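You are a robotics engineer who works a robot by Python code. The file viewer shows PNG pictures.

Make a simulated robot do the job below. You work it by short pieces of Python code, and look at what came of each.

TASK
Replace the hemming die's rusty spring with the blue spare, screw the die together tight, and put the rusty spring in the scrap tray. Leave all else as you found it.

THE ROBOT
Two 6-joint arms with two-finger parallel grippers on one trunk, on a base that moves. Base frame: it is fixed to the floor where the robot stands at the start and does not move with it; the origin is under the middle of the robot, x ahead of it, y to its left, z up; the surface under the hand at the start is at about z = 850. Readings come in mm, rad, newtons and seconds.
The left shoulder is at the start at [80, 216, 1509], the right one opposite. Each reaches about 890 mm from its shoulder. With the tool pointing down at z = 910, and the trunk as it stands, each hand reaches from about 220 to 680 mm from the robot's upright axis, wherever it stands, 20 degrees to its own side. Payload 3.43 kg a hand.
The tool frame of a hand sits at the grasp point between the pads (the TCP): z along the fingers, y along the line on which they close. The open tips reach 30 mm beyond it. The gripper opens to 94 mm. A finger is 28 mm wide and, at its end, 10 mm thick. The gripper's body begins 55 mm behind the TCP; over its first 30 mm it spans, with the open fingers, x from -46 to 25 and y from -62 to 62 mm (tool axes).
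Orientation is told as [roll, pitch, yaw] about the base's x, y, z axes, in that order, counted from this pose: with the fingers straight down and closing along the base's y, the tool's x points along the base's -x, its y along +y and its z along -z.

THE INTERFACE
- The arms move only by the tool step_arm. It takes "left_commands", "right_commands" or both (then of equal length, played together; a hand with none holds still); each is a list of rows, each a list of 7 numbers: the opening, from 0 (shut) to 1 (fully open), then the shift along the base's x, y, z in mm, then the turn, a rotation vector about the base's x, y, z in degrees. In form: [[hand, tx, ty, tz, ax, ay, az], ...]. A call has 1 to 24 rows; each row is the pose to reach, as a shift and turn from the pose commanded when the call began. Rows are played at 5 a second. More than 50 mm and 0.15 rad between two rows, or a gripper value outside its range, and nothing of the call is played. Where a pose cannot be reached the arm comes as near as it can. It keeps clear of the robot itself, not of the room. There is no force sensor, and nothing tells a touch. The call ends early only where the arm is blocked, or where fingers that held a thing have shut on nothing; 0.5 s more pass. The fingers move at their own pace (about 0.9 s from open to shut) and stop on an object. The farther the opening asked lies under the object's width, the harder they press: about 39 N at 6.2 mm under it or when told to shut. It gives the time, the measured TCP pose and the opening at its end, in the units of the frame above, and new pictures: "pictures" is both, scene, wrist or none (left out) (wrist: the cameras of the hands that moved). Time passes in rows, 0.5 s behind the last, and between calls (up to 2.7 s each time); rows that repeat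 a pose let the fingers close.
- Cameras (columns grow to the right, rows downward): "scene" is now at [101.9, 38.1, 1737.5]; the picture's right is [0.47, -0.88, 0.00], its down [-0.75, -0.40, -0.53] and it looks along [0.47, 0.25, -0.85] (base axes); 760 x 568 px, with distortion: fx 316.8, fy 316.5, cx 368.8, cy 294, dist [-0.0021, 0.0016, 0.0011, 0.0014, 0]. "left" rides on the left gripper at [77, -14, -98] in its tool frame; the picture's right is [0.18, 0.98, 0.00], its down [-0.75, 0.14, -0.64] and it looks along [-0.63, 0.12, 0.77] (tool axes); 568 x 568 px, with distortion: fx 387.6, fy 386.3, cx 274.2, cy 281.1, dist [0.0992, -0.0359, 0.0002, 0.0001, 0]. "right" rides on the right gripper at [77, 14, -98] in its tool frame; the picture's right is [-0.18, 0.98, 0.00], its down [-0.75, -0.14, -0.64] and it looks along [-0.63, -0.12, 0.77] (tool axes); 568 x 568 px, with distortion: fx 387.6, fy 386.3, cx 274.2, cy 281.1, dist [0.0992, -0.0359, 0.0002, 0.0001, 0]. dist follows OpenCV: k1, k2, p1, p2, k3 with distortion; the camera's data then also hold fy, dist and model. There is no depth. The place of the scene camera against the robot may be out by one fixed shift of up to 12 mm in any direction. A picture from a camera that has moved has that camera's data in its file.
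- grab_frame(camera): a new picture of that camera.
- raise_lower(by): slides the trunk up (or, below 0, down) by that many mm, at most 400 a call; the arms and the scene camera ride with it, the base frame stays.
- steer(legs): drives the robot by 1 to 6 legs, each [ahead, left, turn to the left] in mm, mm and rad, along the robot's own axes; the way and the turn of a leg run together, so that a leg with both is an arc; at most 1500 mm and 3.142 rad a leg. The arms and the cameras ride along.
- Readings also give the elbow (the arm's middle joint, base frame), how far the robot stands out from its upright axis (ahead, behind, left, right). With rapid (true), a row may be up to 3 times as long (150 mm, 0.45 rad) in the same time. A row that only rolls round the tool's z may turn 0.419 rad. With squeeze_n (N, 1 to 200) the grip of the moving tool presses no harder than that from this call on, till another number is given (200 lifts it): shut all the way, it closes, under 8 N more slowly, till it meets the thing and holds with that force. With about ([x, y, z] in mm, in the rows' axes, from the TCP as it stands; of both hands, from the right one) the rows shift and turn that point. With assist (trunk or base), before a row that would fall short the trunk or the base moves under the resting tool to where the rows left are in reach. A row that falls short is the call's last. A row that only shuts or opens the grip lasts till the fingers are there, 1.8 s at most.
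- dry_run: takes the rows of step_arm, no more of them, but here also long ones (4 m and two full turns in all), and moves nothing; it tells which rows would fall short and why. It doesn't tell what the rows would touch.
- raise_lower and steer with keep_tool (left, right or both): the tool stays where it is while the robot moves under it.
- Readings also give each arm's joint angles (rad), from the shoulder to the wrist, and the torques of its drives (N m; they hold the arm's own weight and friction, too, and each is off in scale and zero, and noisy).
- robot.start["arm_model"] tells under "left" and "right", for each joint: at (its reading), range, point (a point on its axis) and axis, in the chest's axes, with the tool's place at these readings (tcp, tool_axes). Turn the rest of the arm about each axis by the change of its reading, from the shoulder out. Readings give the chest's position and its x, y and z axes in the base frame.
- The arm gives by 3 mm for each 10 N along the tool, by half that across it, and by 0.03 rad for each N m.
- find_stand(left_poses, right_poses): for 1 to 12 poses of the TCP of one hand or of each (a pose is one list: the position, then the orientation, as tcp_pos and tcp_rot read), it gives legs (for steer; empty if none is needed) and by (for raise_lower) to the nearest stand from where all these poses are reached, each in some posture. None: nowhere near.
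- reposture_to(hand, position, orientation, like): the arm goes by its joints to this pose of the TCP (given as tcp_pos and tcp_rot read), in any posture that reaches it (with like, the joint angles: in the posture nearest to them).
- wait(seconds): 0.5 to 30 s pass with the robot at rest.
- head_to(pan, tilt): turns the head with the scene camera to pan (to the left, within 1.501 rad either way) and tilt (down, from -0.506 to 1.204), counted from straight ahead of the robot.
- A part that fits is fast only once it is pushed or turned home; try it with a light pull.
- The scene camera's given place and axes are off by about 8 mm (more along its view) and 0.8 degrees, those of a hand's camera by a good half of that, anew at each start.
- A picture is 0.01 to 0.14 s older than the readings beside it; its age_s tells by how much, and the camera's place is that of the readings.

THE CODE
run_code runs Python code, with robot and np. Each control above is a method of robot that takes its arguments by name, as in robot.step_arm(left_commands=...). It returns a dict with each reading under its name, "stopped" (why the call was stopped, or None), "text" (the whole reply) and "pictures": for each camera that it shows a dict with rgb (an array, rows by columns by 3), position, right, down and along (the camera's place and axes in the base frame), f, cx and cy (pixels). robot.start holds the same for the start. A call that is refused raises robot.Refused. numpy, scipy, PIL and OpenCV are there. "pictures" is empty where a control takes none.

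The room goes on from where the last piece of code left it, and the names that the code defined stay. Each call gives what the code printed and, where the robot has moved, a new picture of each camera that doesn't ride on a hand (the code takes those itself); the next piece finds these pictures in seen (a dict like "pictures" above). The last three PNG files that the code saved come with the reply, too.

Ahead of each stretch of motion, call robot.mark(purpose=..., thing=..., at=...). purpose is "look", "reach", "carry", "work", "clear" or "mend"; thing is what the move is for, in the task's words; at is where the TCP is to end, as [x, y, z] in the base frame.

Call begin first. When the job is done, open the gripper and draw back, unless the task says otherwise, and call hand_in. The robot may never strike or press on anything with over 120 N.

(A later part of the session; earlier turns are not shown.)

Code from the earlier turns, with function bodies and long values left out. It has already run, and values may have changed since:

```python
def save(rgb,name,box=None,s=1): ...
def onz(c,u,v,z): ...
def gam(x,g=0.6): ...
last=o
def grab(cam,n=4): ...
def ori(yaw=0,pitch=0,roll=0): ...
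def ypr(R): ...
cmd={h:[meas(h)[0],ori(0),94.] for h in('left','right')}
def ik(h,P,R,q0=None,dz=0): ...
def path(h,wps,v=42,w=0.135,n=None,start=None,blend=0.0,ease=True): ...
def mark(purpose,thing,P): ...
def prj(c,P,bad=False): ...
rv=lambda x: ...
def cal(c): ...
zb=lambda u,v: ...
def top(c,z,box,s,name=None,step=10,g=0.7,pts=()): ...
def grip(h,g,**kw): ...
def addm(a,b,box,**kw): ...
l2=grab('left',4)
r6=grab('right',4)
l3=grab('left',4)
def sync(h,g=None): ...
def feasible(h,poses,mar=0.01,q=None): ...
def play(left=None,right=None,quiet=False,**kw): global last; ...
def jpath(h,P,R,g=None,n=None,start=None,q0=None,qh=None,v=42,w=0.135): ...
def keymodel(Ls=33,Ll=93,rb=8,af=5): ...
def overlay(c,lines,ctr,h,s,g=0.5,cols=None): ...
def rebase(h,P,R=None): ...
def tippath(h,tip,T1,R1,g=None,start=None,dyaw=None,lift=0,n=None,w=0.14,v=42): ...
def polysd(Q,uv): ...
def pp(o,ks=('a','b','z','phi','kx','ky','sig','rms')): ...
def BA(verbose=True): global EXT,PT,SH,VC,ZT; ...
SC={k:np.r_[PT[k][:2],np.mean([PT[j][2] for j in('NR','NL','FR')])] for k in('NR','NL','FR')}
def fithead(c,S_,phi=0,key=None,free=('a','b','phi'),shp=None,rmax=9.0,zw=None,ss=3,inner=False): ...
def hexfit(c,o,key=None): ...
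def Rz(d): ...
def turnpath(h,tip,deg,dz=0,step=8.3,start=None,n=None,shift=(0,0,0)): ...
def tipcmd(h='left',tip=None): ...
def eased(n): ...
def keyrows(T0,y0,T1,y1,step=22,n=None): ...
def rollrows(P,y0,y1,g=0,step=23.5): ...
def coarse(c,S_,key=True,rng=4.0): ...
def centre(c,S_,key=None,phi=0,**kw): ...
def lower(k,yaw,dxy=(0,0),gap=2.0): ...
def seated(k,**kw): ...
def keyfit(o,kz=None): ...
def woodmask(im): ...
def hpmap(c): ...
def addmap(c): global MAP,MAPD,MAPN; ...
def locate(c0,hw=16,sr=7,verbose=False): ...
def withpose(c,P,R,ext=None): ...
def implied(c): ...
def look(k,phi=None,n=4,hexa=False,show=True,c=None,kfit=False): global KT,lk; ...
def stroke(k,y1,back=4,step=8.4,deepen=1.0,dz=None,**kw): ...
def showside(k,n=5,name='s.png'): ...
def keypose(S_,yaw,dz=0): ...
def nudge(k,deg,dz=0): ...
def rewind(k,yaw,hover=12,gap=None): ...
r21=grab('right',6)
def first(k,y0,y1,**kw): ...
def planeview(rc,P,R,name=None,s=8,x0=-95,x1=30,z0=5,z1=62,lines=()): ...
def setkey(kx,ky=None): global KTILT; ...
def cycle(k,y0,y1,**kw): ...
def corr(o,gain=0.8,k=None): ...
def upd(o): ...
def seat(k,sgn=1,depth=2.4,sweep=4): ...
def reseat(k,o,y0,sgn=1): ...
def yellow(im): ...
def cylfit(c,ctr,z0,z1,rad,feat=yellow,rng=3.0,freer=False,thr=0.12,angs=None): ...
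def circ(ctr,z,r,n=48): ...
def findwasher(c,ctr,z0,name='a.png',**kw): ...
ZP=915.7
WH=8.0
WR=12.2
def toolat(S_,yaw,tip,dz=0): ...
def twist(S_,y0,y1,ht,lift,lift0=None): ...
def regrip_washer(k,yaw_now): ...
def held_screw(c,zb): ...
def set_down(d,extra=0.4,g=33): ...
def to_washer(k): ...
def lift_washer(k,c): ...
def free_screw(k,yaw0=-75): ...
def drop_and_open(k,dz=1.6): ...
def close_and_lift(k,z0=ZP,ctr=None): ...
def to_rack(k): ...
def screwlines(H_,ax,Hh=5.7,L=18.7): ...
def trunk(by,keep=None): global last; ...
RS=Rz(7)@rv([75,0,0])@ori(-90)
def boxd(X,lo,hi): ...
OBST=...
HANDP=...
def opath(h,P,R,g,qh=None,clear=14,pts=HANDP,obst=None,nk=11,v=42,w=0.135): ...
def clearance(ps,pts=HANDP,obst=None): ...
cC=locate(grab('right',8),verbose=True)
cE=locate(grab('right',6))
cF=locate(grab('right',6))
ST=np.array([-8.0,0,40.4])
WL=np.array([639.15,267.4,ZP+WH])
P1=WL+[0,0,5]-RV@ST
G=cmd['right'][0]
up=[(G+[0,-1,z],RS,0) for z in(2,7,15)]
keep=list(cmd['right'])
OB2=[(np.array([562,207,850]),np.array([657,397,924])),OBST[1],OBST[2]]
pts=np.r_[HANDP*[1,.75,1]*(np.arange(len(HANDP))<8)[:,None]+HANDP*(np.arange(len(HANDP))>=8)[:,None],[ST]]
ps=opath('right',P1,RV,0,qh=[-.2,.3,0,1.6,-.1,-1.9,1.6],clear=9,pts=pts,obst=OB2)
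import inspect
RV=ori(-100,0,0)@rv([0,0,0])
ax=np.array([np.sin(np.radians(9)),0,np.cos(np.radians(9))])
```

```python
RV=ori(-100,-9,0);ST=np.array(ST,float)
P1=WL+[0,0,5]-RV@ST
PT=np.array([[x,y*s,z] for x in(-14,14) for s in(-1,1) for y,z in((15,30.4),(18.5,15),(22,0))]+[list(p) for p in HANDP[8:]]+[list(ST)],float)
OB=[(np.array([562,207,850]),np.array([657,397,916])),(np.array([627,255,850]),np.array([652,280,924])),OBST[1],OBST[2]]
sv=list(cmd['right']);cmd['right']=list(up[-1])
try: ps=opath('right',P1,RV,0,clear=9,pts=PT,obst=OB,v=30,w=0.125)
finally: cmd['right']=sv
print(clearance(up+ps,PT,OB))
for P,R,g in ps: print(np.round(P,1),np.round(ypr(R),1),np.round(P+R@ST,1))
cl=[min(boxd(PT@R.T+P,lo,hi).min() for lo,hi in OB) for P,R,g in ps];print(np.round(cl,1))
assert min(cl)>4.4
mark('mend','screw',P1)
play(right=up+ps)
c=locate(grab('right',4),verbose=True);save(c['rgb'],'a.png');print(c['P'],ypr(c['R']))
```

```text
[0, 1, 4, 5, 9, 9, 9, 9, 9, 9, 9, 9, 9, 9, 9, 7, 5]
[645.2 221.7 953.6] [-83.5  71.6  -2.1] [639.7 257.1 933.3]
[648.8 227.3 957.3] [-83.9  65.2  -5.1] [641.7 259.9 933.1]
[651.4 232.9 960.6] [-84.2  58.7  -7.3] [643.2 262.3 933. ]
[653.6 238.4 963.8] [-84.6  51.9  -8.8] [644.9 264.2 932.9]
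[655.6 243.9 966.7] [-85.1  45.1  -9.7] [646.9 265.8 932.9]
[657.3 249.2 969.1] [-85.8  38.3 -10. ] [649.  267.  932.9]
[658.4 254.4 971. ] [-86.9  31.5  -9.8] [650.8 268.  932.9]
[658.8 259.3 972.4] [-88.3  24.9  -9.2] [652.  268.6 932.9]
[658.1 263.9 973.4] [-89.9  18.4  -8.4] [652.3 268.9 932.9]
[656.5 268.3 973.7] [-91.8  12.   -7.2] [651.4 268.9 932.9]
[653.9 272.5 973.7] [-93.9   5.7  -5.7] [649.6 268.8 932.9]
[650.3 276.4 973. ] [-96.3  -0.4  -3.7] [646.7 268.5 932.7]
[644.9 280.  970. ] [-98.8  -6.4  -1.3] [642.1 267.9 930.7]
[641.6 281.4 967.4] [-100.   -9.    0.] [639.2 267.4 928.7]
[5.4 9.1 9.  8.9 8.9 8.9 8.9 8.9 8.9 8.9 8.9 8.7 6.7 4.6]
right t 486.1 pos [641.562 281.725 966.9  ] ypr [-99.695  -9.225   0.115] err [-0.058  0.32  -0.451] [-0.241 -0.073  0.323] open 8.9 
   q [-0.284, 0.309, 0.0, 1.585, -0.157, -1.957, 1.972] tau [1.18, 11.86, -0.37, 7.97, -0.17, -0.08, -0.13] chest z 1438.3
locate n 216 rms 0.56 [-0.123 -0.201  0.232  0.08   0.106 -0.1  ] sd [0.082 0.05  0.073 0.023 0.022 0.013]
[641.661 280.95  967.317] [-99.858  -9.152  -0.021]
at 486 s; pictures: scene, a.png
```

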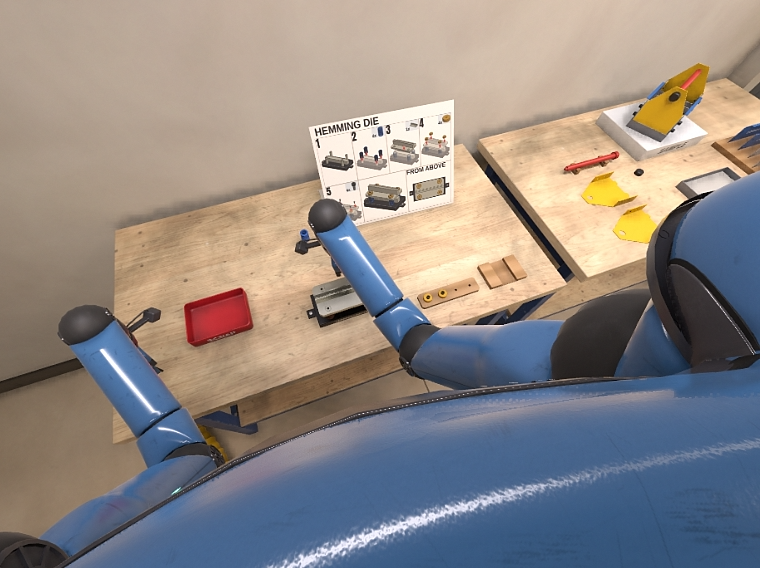

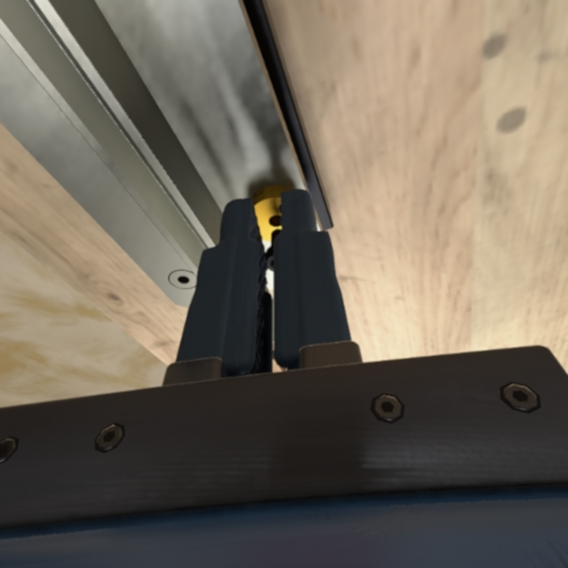

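```python
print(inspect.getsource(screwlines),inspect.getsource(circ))
def scr(c,tip,ax):
    ax=ax/np.linalg.norm(ax);u=np.cross(ax,[0,1,0]);u/=np.linalg.norm(u);v=np.cross(ax,u);t=np.linspace(0,2*np.pi,40)[:,None]
    return [c['P']+(tip-ax*d+r*(np.cos(t)*u+np.sin(t)*v))@c['R'].T for d,r in((0,2.9),(13.2,4.75),(18.7,4.75))]
ctr=prj(c,WL+[0,0,8])[0]
im1=overlay(c,[],ctr,55,8,g=.45);im2=overlay(c,scr(c,ST,ax)+[circ(WL,WL[2],3.6),circ(WL,WL[2],WR),circ(WL,ZP,WR)],ctr,55,8,g=.45)
save(np.hstack([im1,im2]),'a.png');print(c['P']+c['R']@ST)
```

```text
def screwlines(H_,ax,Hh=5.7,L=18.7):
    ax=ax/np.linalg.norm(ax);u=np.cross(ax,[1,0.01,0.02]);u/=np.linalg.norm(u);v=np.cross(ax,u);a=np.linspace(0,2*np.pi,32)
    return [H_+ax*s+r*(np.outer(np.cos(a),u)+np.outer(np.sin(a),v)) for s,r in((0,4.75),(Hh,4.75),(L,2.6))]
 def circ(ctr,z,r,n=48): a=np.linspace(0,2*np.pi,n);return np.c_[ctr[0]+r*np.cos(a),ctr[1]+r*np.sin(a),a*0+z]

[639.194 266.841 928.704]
at 486 s; pictures: a.png
```

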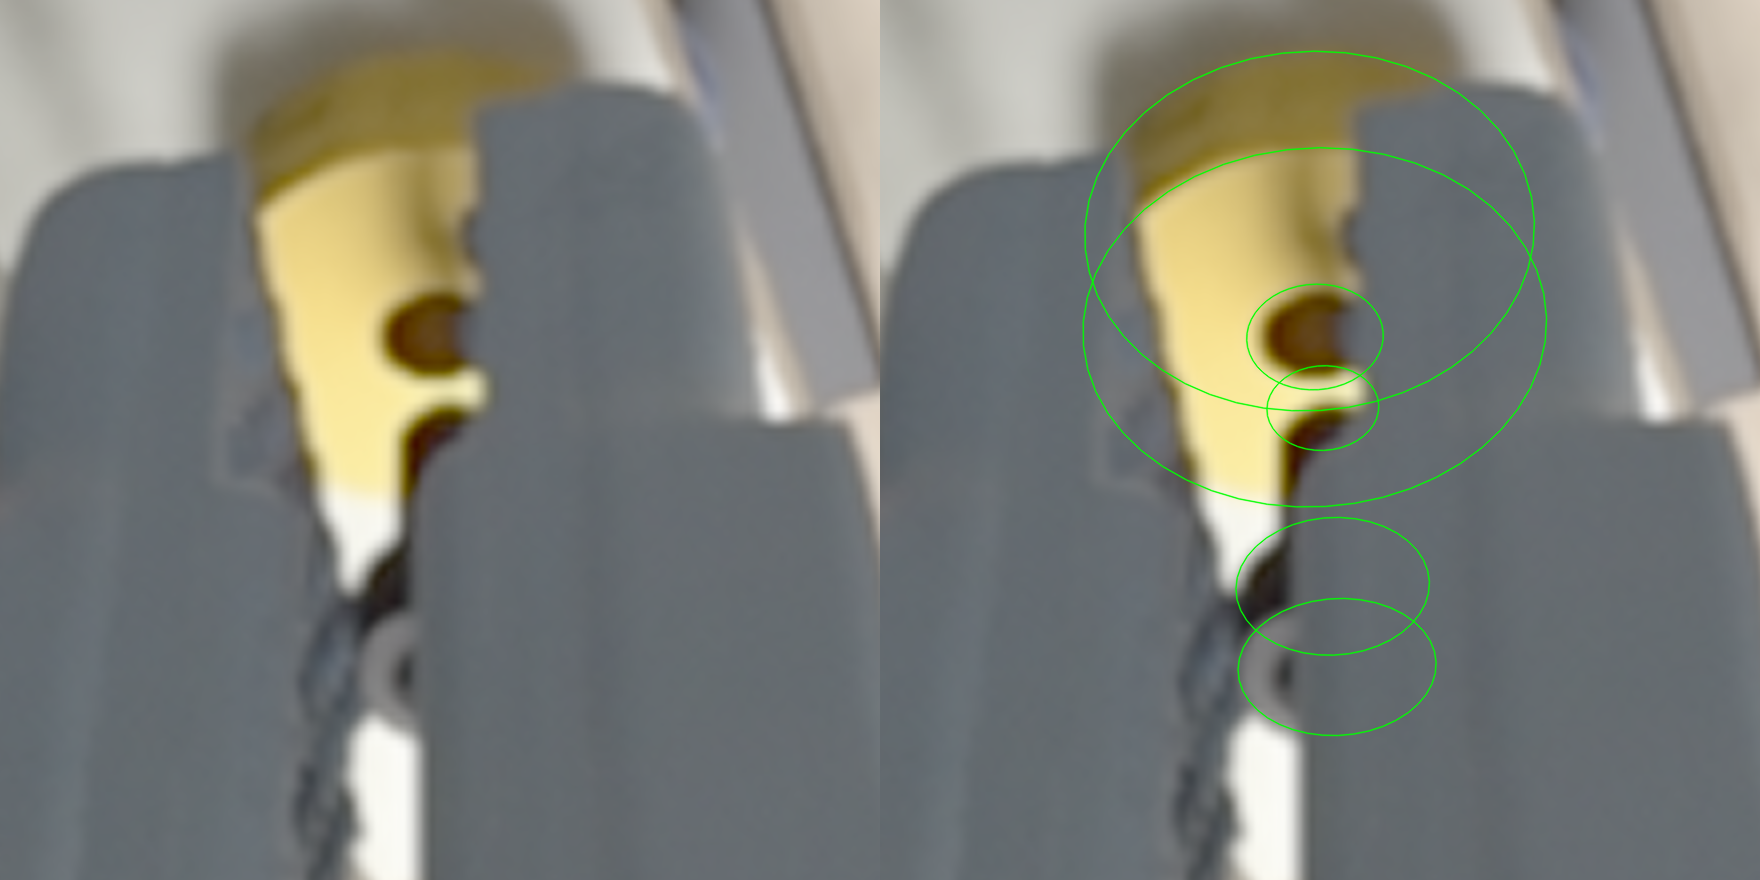

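```python
L=[(k,v) for k,v in list(globals().items()) if isinstance(v,dict) and 'rgb' in v and 'rd' in v and v.get('name')=='right']
L.sort(key=lambda kv:kv[1]['rd'].get('time',kv[1]['rd'].get('t',0)))
print(list(L[0][1]['rd'].keys()))
for k,v in L[-10:]: print(k,v['rd'].get('time'),np.round(v['cmd'][0],1),np.round(ypr(v['cmd'][1])),v['rd']['right_opening'])
```

```text
['stopped', 'text', 'time_s', 'left_tcp_pos', 'left_tcp_rot', 'left_opening', 'left_joint angles', 'left_joint torques', 'left_elbow', 'right_tcp_pos', 'right_tcp_rot', 'right_opening', 'right_joint angles', 'right_joint torques', 'right_elbow', 'trunk travel left (down, up)', 'robot x, y, heading', 'stands out', 'chest position', 'chest axes', 'head pan, tilt']
g0 None [578.3 360.4 942.9] [0. 0. 0.] 31.2
g1 None [579.  242.1 958.2] [0. 0. 0.] 24.0
post None [639.  241.5 975. ] [0. 0. 0.] 33.1
cNL None [641.4 354.1 973.4] [-75.   0.   0.] 16.0
cA None [640.1 239.4 964.8] [-0. -0.  0.] 10.4
cB None [650. 196. 980.] [20.  0.  0.] 19.2
cC None [644.5 211.8 954.6] [-83.  75.   0.] 16.1
cD None [643.9 214.2 937.7] [-83.  75.   0.] 14.3
cE None [642.6 219.7 936.5] [-83.  75.   0.] 14.3
cF None [642.6 219.7 936.5] [-83.  75.   0.] 8.9
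at 486 s; pictures: none, as the robot has not moved
```

```python
c2=locate(grab('right',12))
ims=[overlay(q,l,(275,243),35,9,g=.4) for q,l in((cE,scr(cE,ST,ax)),(cF,[]),(c2,[]))]
save(np.hstack(ims),'a.png')
for q in(cF,c2): print(np.round(q['rgb'][222:275,270:275].mean((1,2))).astype(int))
```

```text
[66 51 42 40 41 41 42 44 42 38 33 33 37 39 41 44 50 57 63 66 68 69 68 65 57 48 45 45 45 45 45 45 47 49 46 44 43 43 41 39 38 38 39 42 43 42 40 39 42 48 54 55 55]
[ 14  19  36  81 143 183 190 181 154 118  87  67  60  60  59  60  61  63  66  69  73  76  75  68  49  28  17  14  14  14  14  14  15  22  36  44  46  43  36
  30  26  24  26  31  38  47  56  71 109 159 187 193 192]
at 486 s; pictures: a.png
```

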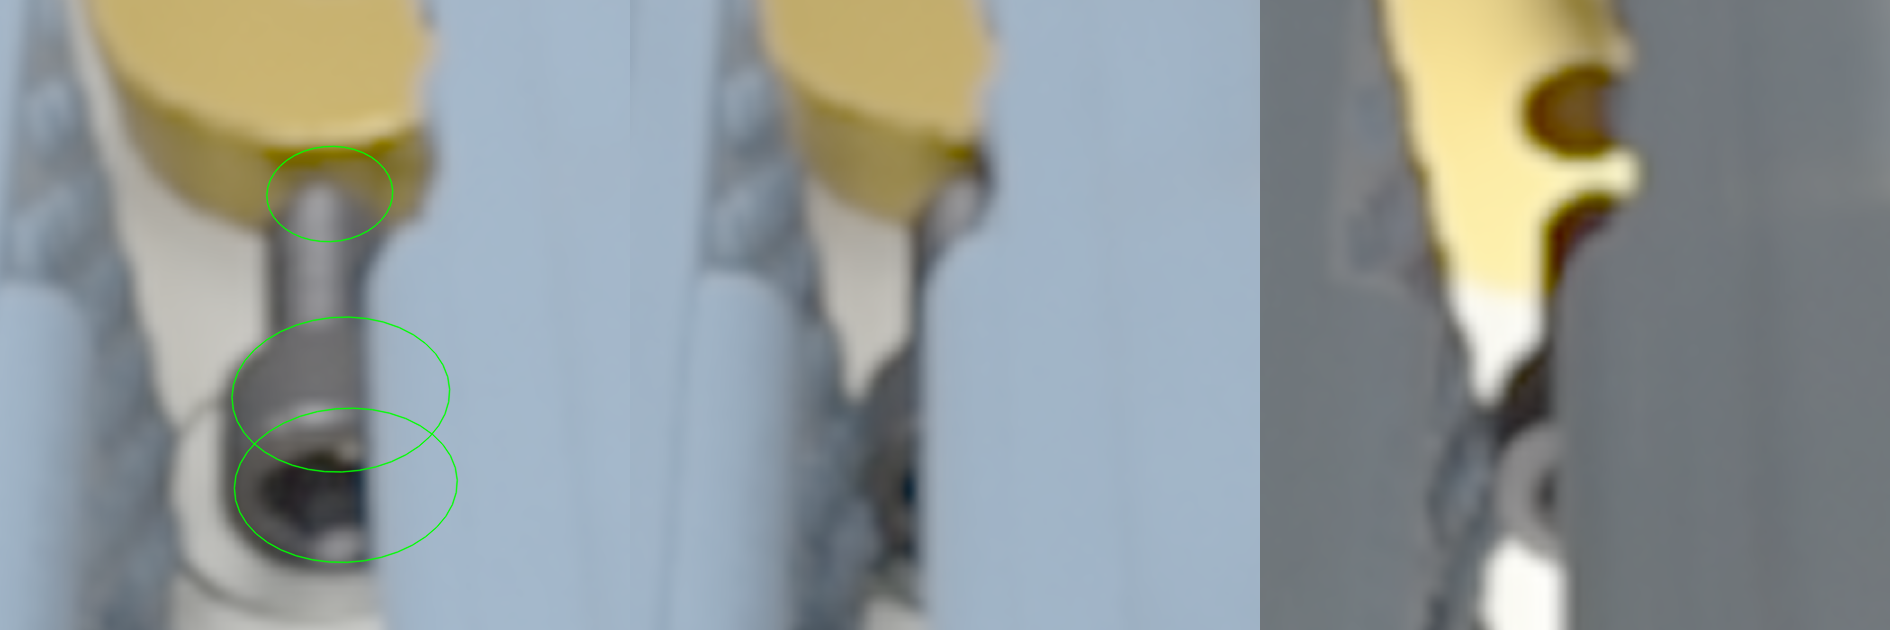

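```python
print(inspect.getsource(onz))
wf=findwasher(c2,WL,ZP,None)
hole=onz(c2,(275.4,220.3),WL[2]);print('hole',hole)
for z in(928,929,930,931):
    t_=np.ravel(onz(c2,(277,234.1),z));print(z,t_,c2['R'].T@(t_-c2['P']))
for z in(918.0,918.5,919,920):
    t_=np.ravel(onz(cE,(275.6,233.6),z));print('E tip',z,t_,cE['R'].T@(t_-cE['P']))
for z in(920.2,920.7,921.2):
    t_=np.ravel(onz(cE,(276.7,263.6),z));print('E head',z,t_,cE['R'].T@(t_-cE['P']))
```

```text
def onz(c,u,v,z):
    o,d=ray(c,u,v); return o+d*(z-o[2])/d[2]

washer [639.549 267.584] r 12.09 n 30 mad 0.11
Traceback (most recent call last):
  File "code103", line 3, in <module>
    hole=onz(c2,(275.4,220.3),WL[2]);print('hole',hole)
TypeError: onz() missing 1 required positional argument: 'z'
at 486 s; pictures: none, as the robot has not moved
```

```python
hole=onz(c2,275.4,220.3,WL[2]);print('hole',hole)
for z in(928,929,930,931):
    t_=onz(c2,277,234.1,z);print(z,t_,c2['R'].T@(t_-c2['P']))
for z in(918.0,918.5,919,920):
    t_=onz(cE,275.6,233.6,z);print('E tip',z,t_,cE['R'].T@(t_-cE['P']))
for z in(920.2,920.7,921.2):
    t_=onz(cE,276.7,263.6,z);print('E head',z,t_,cE['R'].T@(t_-cE['P']))
```

```text
hole [639.121 267.624 923.7  ]
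928 [638.278 263.77  928.   ] [-11.008  -0.354  41.614]
929 [638.551 264.637 929.   ] [-10.277  -0.234  40.484]
930 [638.824 265.504 930.   ] [-9.546 -0.114 39.353]
931 [639.096 266.372 931.   ] [-8.815  0.006 38.223]
E tip 918.0 [638.248 254.214 918.   ] [-9.122 -0.629 39.238]
E tip 918.5 [638.364 253.766 918.5  ] [-8.755 -0.566 38.667]
E tip 919 [638.48  253.317 919.   ] [-8.387 -0.503 38.096]
E tip 920 [638.712 252.42  920.   ] [-7.652 -0.378 36.955]
E head 920.2 [640.288 236.847 920.2  ] [-11.407  -0.74   21.763]
E head 920.7 [640.397 236.465 920.7  ] [-11.023  -0.675  21.256]
E head 921.2 [640.506 236.082 921.2  ] [-10.639  -0.611  20.75 ]
at 486 s; pictures: none, as the robot has not moved
```

```python
ST=np.array([-9.45,-0.1,39.2]);WL=np.array([639.25,267.6,923.7]);RV=ori(-100,-7,0)
off=c2['P']+c2['R']@ST-(cmd['right'][0]+cmd['right'][1]@ST);print('off',off)
Pa=WL+[0,0,1.0]-off-RV@ST
mark('mend','screw',Pa-[0,0,6.5])
play(right=path('right',[(Pa,RV,0)],n=3))
c=locate(grab('right',8));print(c['P']+c['R']@ST-WL)
save(np.hstack([overlay(c,l,(275,235),35,9,g=.5) for l in([],[circ(WL,WL[2],3.0)])]),'a.png')
```

```text
off [ 0.023 -0.573  0.024]
right t 487.1 pos [641.369 281.674 962.   ] ypr [-99.752  -7.047   0.115] err [-0.415 -0.423 -0.432] [-0.066 -0.104  0.262] open 8.9 
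   q [-0.271, 0.298, 0.0, 1.585, -0.122, -1.932, 1.972] tau [1.36, 12.53, -0.82, 7.12, 0.03, -0.01, -0.21] chest z 1438.3
[-0.157 -0.061  0.501]
at 487 s; pictures: scene, a.png
```

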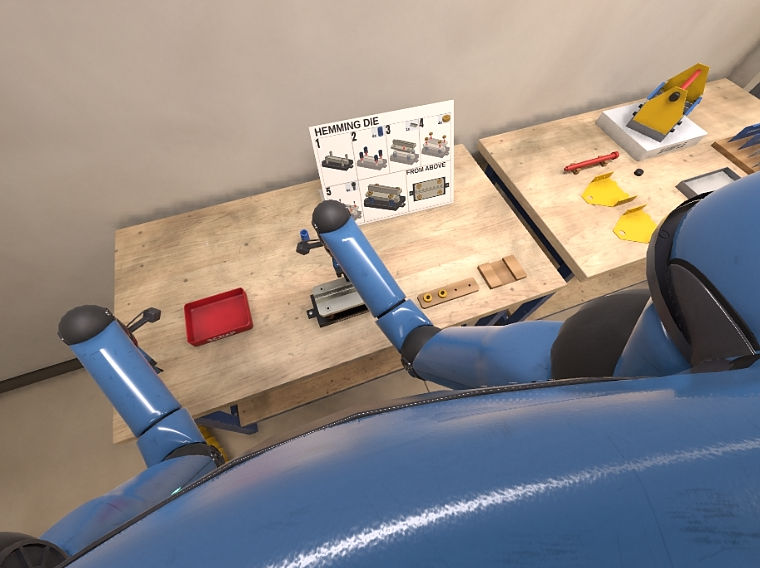

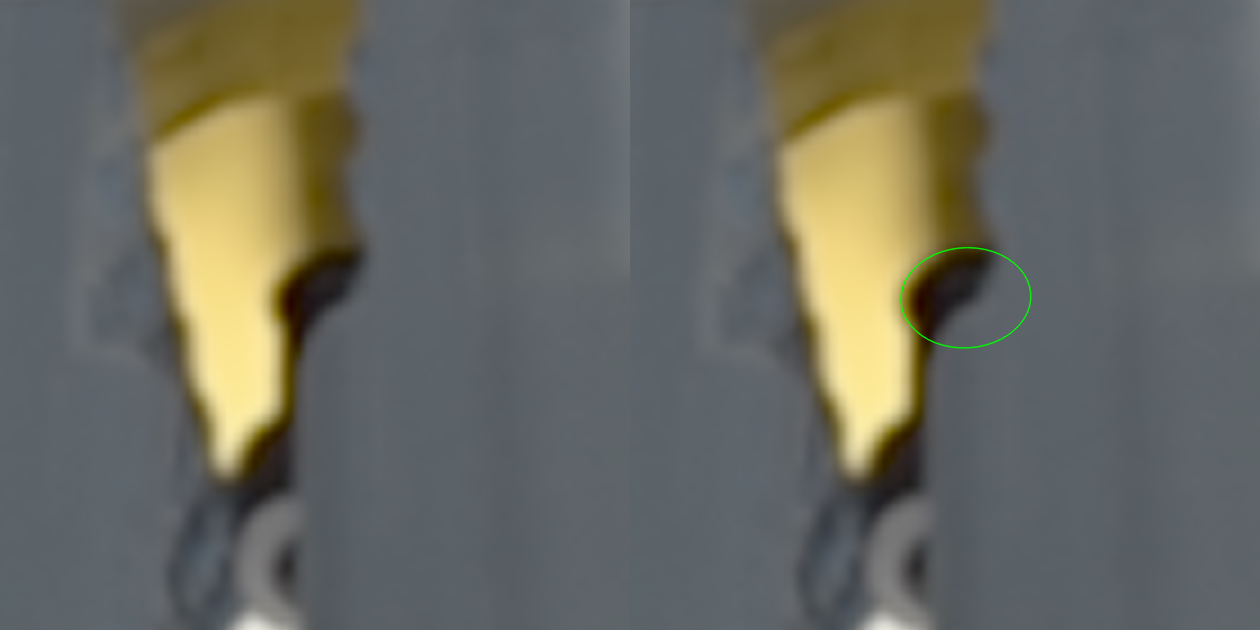

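```python
play(right=[(Pa-[0,0,z],RV,0) for z in(1,2.5,4.5,6.5)])
c=locate(grab('right',8));print(c['P']+c['R']@ST-WL)
save(np.hstack([overlay(c,l,(275,240),40,8,g=.5) for l in([],[circ(WL,WL[2],3.0),circ(WL,WL[2],WR)])]),'a.png')
```

```text
right t 488.1 pos [641.842 282.626 956.3  ] ypr [-99.809  -7.219   0.115] err [0.058 0.529 0.368] [-0.236 -0.074  0.205] open 8.9 
   q [-0.272, 0.295, 0.0, 1.569, -0.12, -1.913, 1.976] tau [1.49, 12.01, -1.07, 7.38, -0.04, 0.02, -0.21] chest z 1438.3
[-0.08   0.377 -5.995]
at 488 s; pictures: scene, a.png
```

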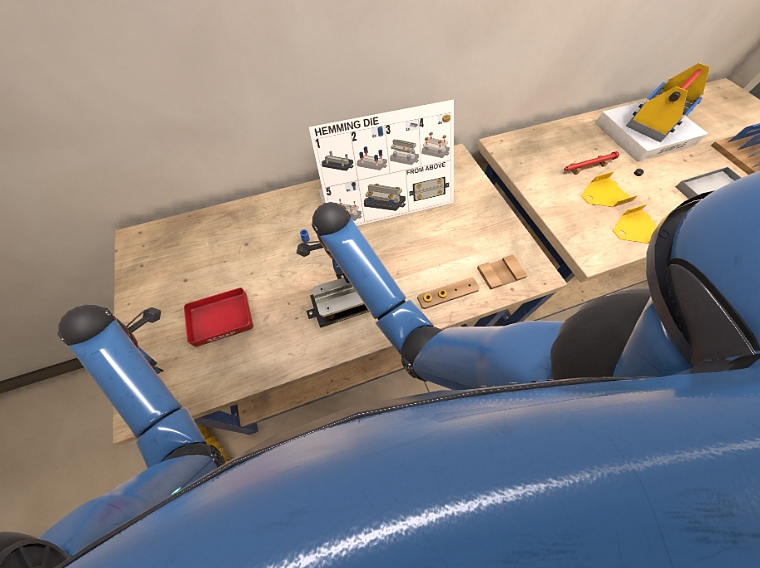

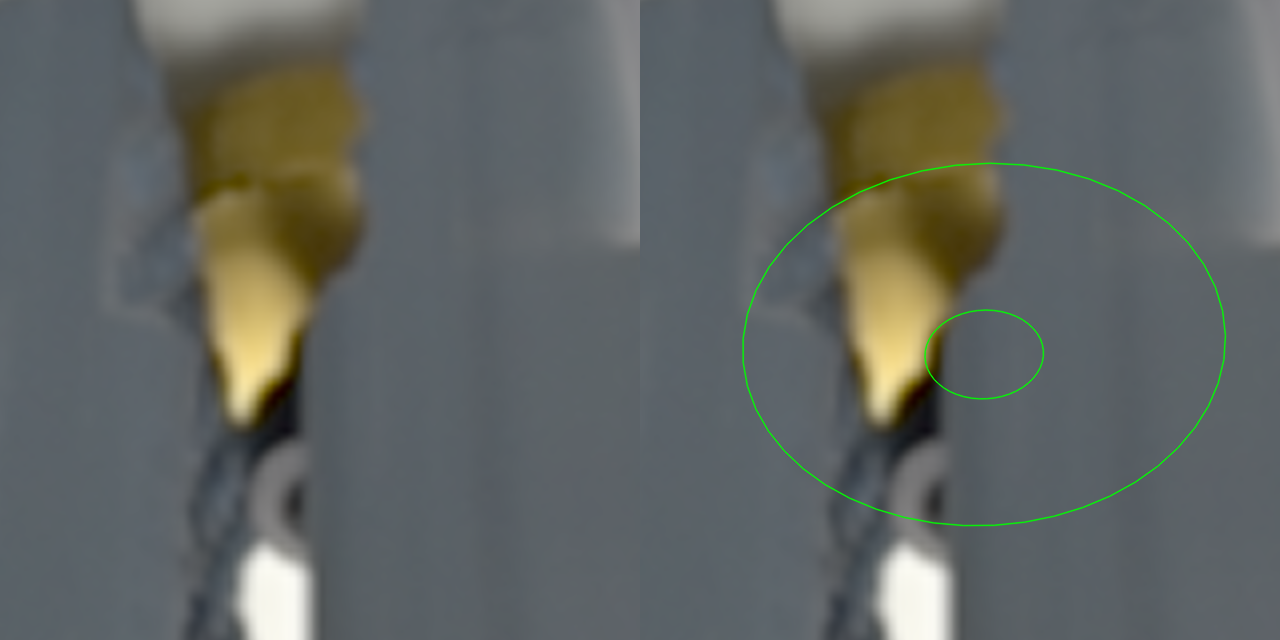

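```python
DC=np.mean([SC[k][:2] for k in SC],0);print(DC)
P0=cmd['right'][0].copy();RP=ori(-90)
mark('clear','screw',P0+[0,0,19])
grip('right',14,quiet=True)
c=locate(grab('right',4));im1=overlay(c,[],(275,240),60,5,g=.6)
mark('reach','top plate of the die',np.r_[DC,948])
ps=path('right',[(P0+[0,0,21],RV,14),(np.r_[DC+[6,-3],979],RP,32),(np.r_[DC,974],RP,32)],v=14,blend=.5)
for P,R,g in ps: print(np.round(P,1),np.round(ypr(R),1),round(g,1))
play(right=ps,squeeze_n=200)
c=locate(grab('right',6),verbose=True);cP0=c;print(c['P'],ypr(c['R']))
save(im1,'b.png');save(c['rgb'],'a.png',(84,60,484,460),2.5)
```

```text
[609.157 301.744]
[641.8 282.1 962.6] [-100.   -7.    0.] 14.0
[640.9 282.6 973.8] [-100.   -7.    0.] 14.0
[633.3 287.4 977.6] [-96.8  -4.8  -0.1] 19.7
[623.  293.8 978.4] [-92.9  -2.1  -0.1] 26.7
[613.1 299.7 977. ] [-90.   0.   0.] 32.0
[609.2 301.7 974. ] [-90.   0.   0.] 32.0
right t 490.5 pos [609.884 301.937 972.7  ] ypr [-89.725  -0.115   0.229] err [ 0.727  0.193 -1.3  ] [-0.114 -0.229  0.275] open 31.9 
   q [-0.283, 0.209, 0.0, 1.754, 0.0, -1.958, 1.85] tau [1.53, 10.95, -1.16, 7.32, 0.14, -0.01, -0.14] chest z 1438.3
locate n 145 rms 0.96 [ 0.062  0.283  0.545  0.136  0.097 -0.057] sd [0.117 0.084 0.053 0.036 0.035 0.015]
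[610.037 302.033 974.197] [-89.841   0.106   0.106]
at 491 s; pictures: scene, b.png, a.png
```

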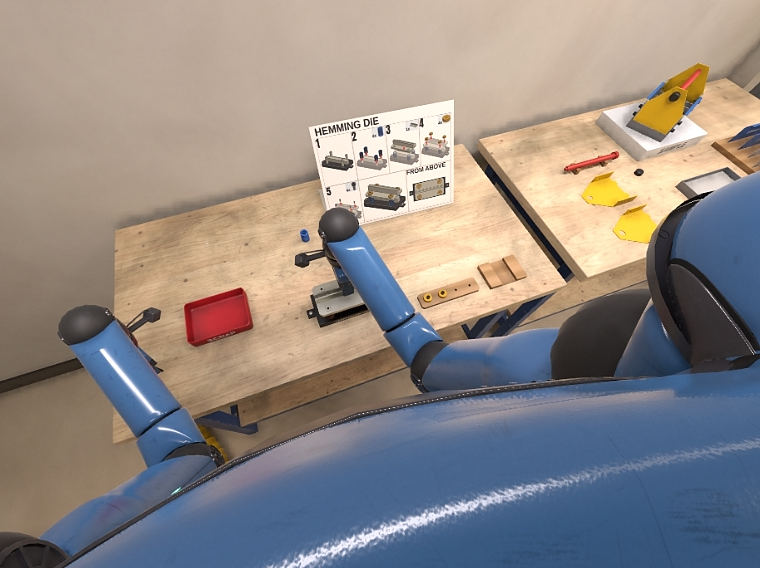

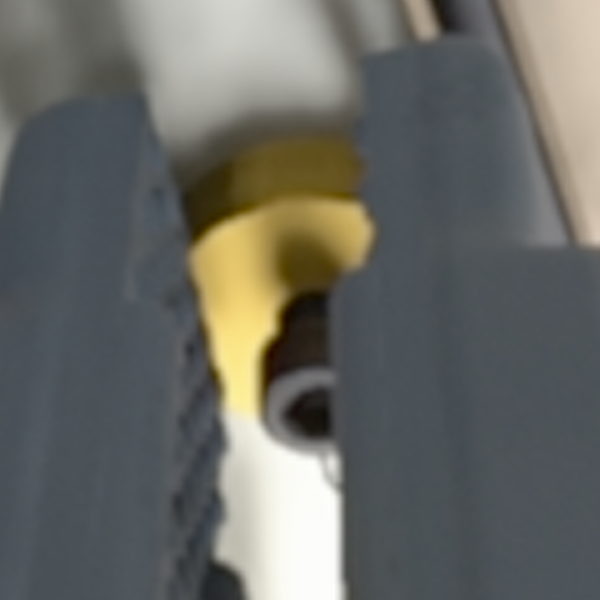

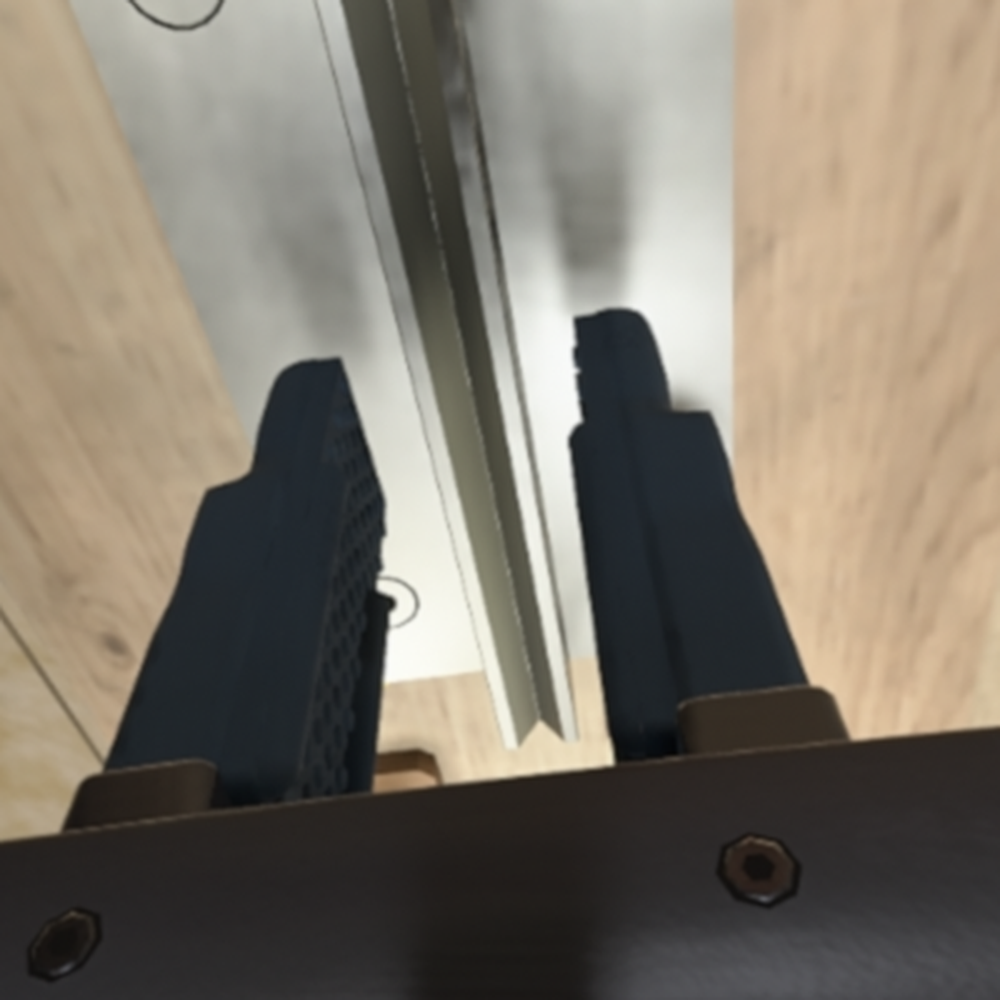

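```python
s=grab('scene',12);sc0=s
save(s['rgb'],'a.png',(305,95,465,230),8)
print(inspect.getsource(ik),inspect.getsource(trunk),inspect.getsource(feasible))
for P in([609,302,948],[609,302,975],[609,302,985],[715,302,980],[715,302,895],[660,80,975],[660,80,895]):
    print(P,[np.round(ik('right',np.array(P,float),RP,None,dz)[1:],2) for dz in(0,-40)])
print(last['trunk travel left (down, up)'])
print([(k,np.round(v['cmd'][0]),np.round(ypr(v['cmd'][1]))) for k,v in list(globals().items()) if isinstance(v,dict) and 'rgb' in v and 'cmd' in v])
```

```text
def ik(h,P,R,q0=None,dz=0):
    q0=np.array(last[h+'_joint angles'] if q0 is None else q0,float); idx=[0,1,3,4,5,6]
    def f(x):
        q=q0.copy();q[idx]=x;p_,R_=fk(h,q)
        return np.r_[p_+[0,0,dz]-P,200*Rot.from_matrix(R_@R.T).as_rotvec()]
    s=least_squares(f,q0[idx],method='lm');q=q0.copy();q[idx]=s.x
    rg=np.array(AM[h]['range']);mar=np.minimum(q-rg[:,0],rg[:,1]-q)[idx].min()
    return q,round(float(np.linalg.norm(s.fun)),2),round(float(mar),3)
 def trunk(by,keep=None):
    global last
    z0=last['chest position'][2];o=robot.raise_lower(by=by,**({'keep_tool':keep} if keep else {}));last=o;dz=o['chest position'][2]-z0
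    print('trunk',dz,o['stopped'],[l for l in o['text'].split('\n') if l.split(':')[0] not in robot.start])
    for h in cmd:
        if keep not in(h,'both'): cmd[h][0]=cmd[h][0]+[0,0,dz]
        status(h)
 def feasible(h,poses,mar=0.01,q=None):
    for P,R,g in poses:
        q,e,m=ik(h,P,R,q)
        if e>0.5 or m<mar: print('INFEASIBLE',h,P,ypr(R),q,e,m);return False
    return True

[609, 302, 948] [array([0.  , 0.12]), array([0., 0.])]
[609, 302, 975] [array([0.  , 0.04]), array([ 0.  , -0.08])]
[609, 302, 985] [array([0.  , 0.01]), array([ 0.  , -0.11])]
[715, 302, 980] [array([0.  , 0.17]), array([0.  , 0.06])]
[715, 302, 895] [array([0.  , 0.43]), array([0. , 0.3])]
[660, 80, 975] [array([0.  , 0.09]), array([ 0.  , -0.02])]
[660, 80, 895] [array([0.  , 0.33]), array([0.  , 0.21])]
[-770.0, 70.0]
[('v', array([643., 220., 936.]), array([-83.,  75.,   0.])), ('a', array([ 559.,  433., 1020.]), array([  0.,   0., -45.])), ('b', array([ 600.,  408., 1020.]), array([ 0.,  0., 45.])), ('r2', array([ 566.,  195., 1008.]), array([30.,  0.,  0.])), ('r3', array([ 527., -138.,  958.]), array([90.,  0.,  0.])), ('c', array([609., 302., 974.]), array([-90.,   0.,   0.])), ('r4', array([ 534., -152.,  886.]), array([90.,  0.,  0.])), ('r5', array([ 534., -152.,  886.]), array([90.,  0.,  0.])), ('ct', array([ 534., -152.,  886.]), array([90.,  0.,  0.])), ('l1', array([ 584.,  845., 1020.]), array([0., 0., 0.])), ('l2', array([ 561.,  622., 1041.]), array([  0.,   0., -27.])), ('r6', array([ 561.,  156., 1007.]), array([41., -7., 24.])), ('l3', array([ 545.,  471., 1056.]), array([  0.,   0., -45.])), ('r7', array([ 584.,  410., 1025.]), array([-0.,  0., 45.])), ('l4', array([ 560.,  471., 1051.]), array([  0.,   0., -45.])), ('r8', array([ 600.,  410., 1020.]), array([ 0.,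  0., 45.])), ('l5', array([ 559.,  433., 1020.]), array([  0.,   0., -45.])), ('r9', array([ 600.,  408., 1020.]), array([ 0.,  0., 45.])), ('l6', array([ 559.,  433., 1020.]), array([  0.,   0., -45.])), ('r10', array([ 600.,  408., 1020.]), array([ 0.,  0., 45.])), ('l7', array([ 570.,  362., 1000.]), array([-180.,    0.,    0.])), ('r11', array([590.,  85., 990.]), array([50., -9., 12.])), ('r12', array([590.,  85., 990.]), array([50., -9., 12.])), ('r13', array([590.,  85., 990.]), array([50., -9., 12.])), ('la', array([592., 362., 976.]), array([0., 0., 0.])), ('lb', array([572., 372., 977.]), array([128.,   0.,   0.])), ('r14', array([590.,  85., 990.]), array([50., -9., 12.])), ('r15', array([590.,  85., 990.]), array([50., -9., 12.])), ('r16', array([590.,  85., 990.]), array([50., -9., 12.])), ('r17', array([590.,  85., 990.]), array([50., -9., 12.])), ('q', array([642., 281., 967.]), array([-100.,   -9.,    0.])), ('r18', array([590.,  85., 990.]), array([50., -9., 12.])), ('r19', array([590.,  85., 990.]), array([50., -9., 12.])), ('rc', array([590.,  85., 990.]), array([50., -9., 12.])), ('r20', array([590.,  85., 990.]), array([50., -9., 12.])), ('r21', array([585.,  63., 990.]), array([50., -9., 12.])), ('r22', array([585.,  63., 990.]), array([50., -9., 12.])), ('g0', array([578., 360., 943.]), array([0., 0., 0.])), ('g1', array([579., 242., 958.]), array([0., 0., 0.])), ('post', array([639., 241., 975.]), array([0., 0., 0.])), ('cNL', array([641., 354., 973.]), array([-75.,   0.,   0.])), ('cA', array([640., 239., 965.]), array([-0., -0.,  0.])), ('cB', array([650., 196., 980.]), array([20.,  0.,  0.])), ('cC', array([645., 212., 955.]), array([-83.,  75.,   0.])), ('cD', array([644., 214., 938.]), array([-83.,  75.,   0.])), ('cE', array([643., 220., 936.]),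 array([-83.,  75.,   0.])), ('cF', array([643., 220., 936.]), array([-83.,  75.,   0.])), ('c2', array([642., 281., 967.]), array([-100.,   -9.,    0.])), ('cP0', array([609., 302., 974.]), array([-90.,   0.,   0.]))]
at 491 s; pictures: a.png
```

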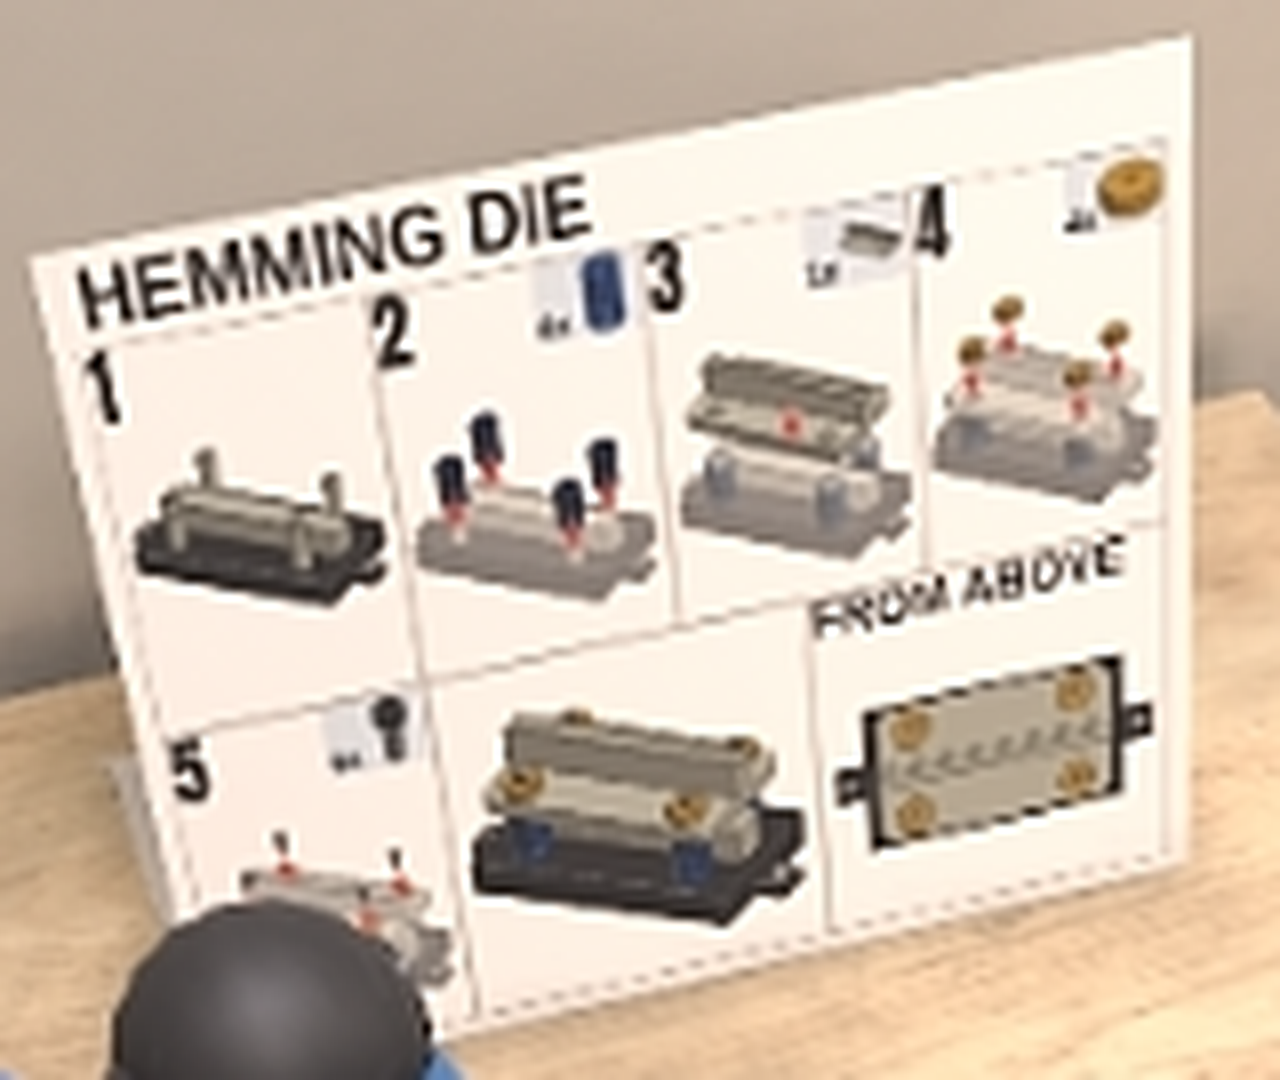

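```python
lc=cal(grab('left',6))
ims=[]
for q in (lc,cal(l2),cal(l3),cal(r6),cal(r21)):
    u=prj(q,np.r_[DC,900])[0];print(u)
    ims.append(np.clip(gam(q['rgb'],.7),0,255))
save(np.vstack([np.hstack(ims[:3]),np.hstack(ims[3:]+[cC['rgb']])]),'a.png')
```

```text
[ 989.15  -343.126]
[-263.442   18.689]
[-202.096   23.004]
[367.195 394.232]
[429.937 309.795]
at 491 s; pictures: a.png
```

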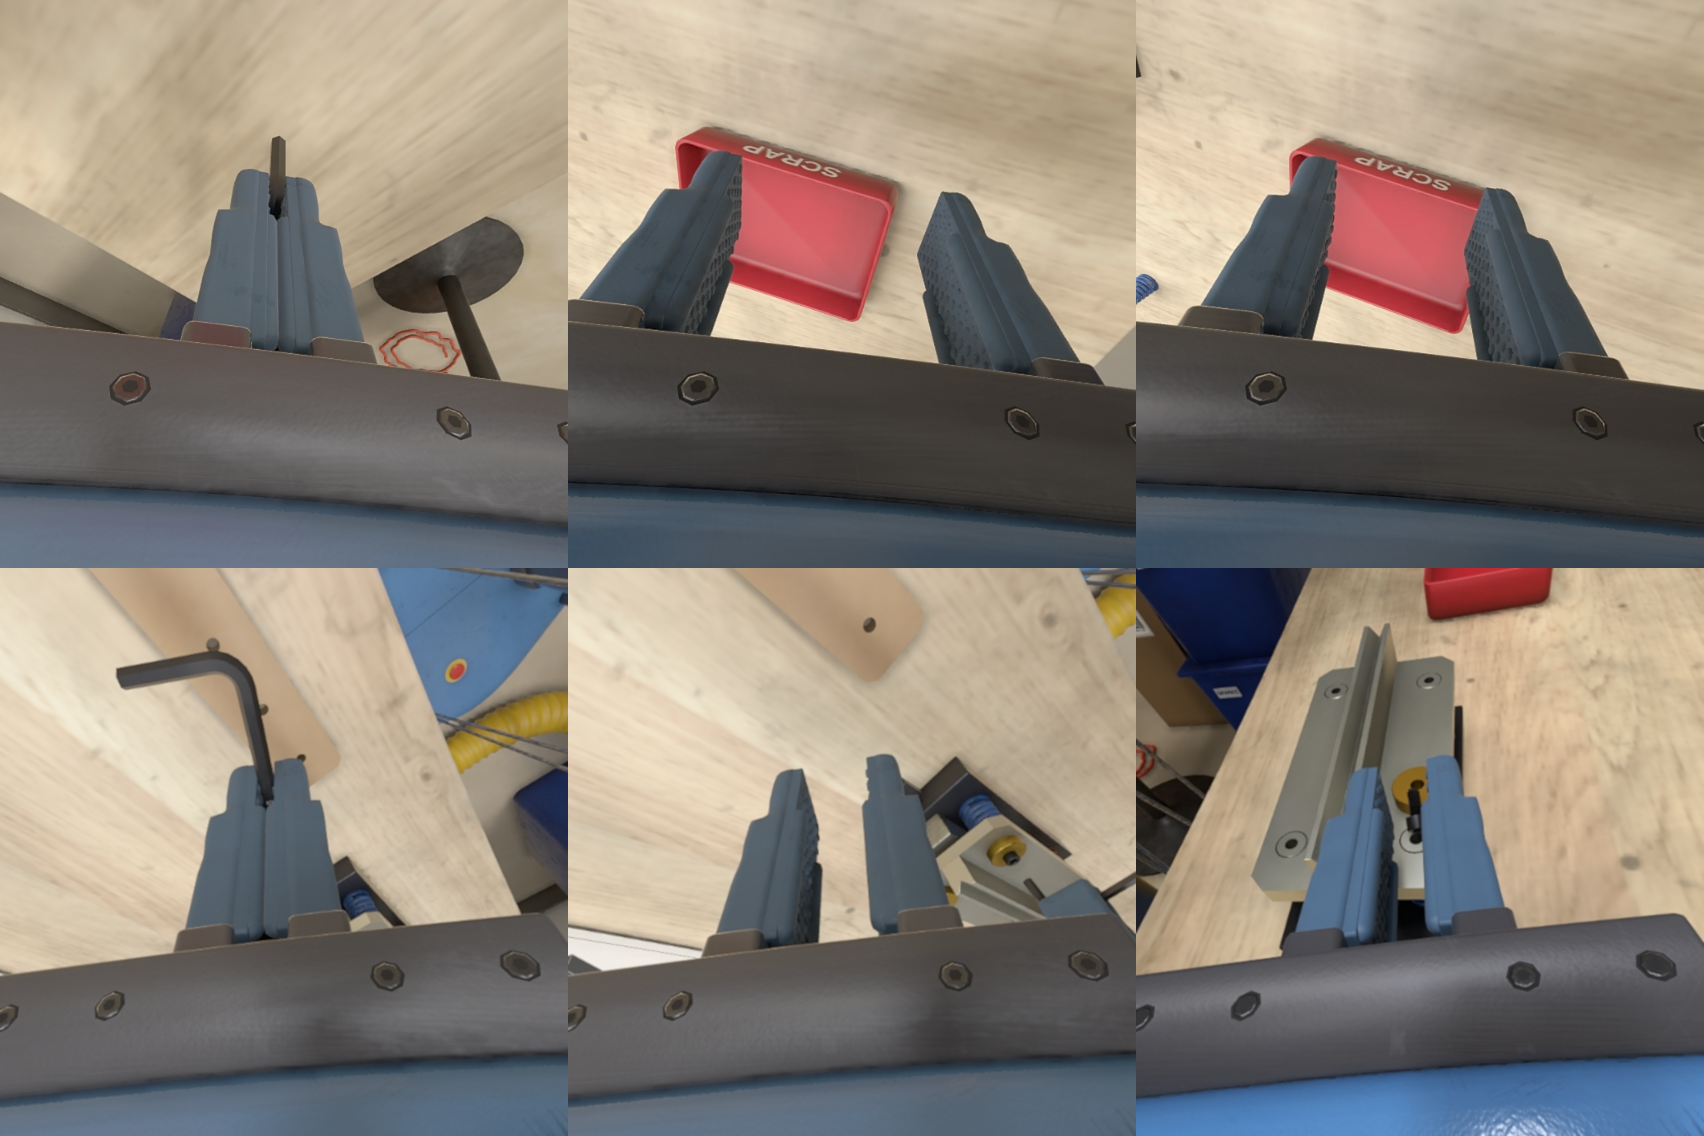

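```python
def plate(z,ctr=DC,ha=45,hb=85,ch=8):
    o=np.array([[-ha+ch,-hb],[ha-ch,-hb],[ha,-hb+ch],[ha,hb-ch],[ha-ch,hb],[-ha+ch,hb],[-ha,hb-ch],[-ha,-hb+ch],[-ha+ch,-hb]],float)
    o=np.concatenate([np.linspace(p,q,8) for p,q in zip(o,o[1:])]);return np.c_[o+ctr[:2],np.full(len(o),z)]
q1=locate(r21);q2=cC
i1=overlay(q1,[plate(ZP),plate(ZP-10),circ(SC['NR'],871,12.5)],(420,265),75,6,g=.6)
i2=overlay(q2,[plate(ZP),plate(ZP-10)],(170,300),75,6,g=.6)
save(np.hstack([i1,i2]),'a.png')
```

```text
at 491 s; pictures: a.png
```

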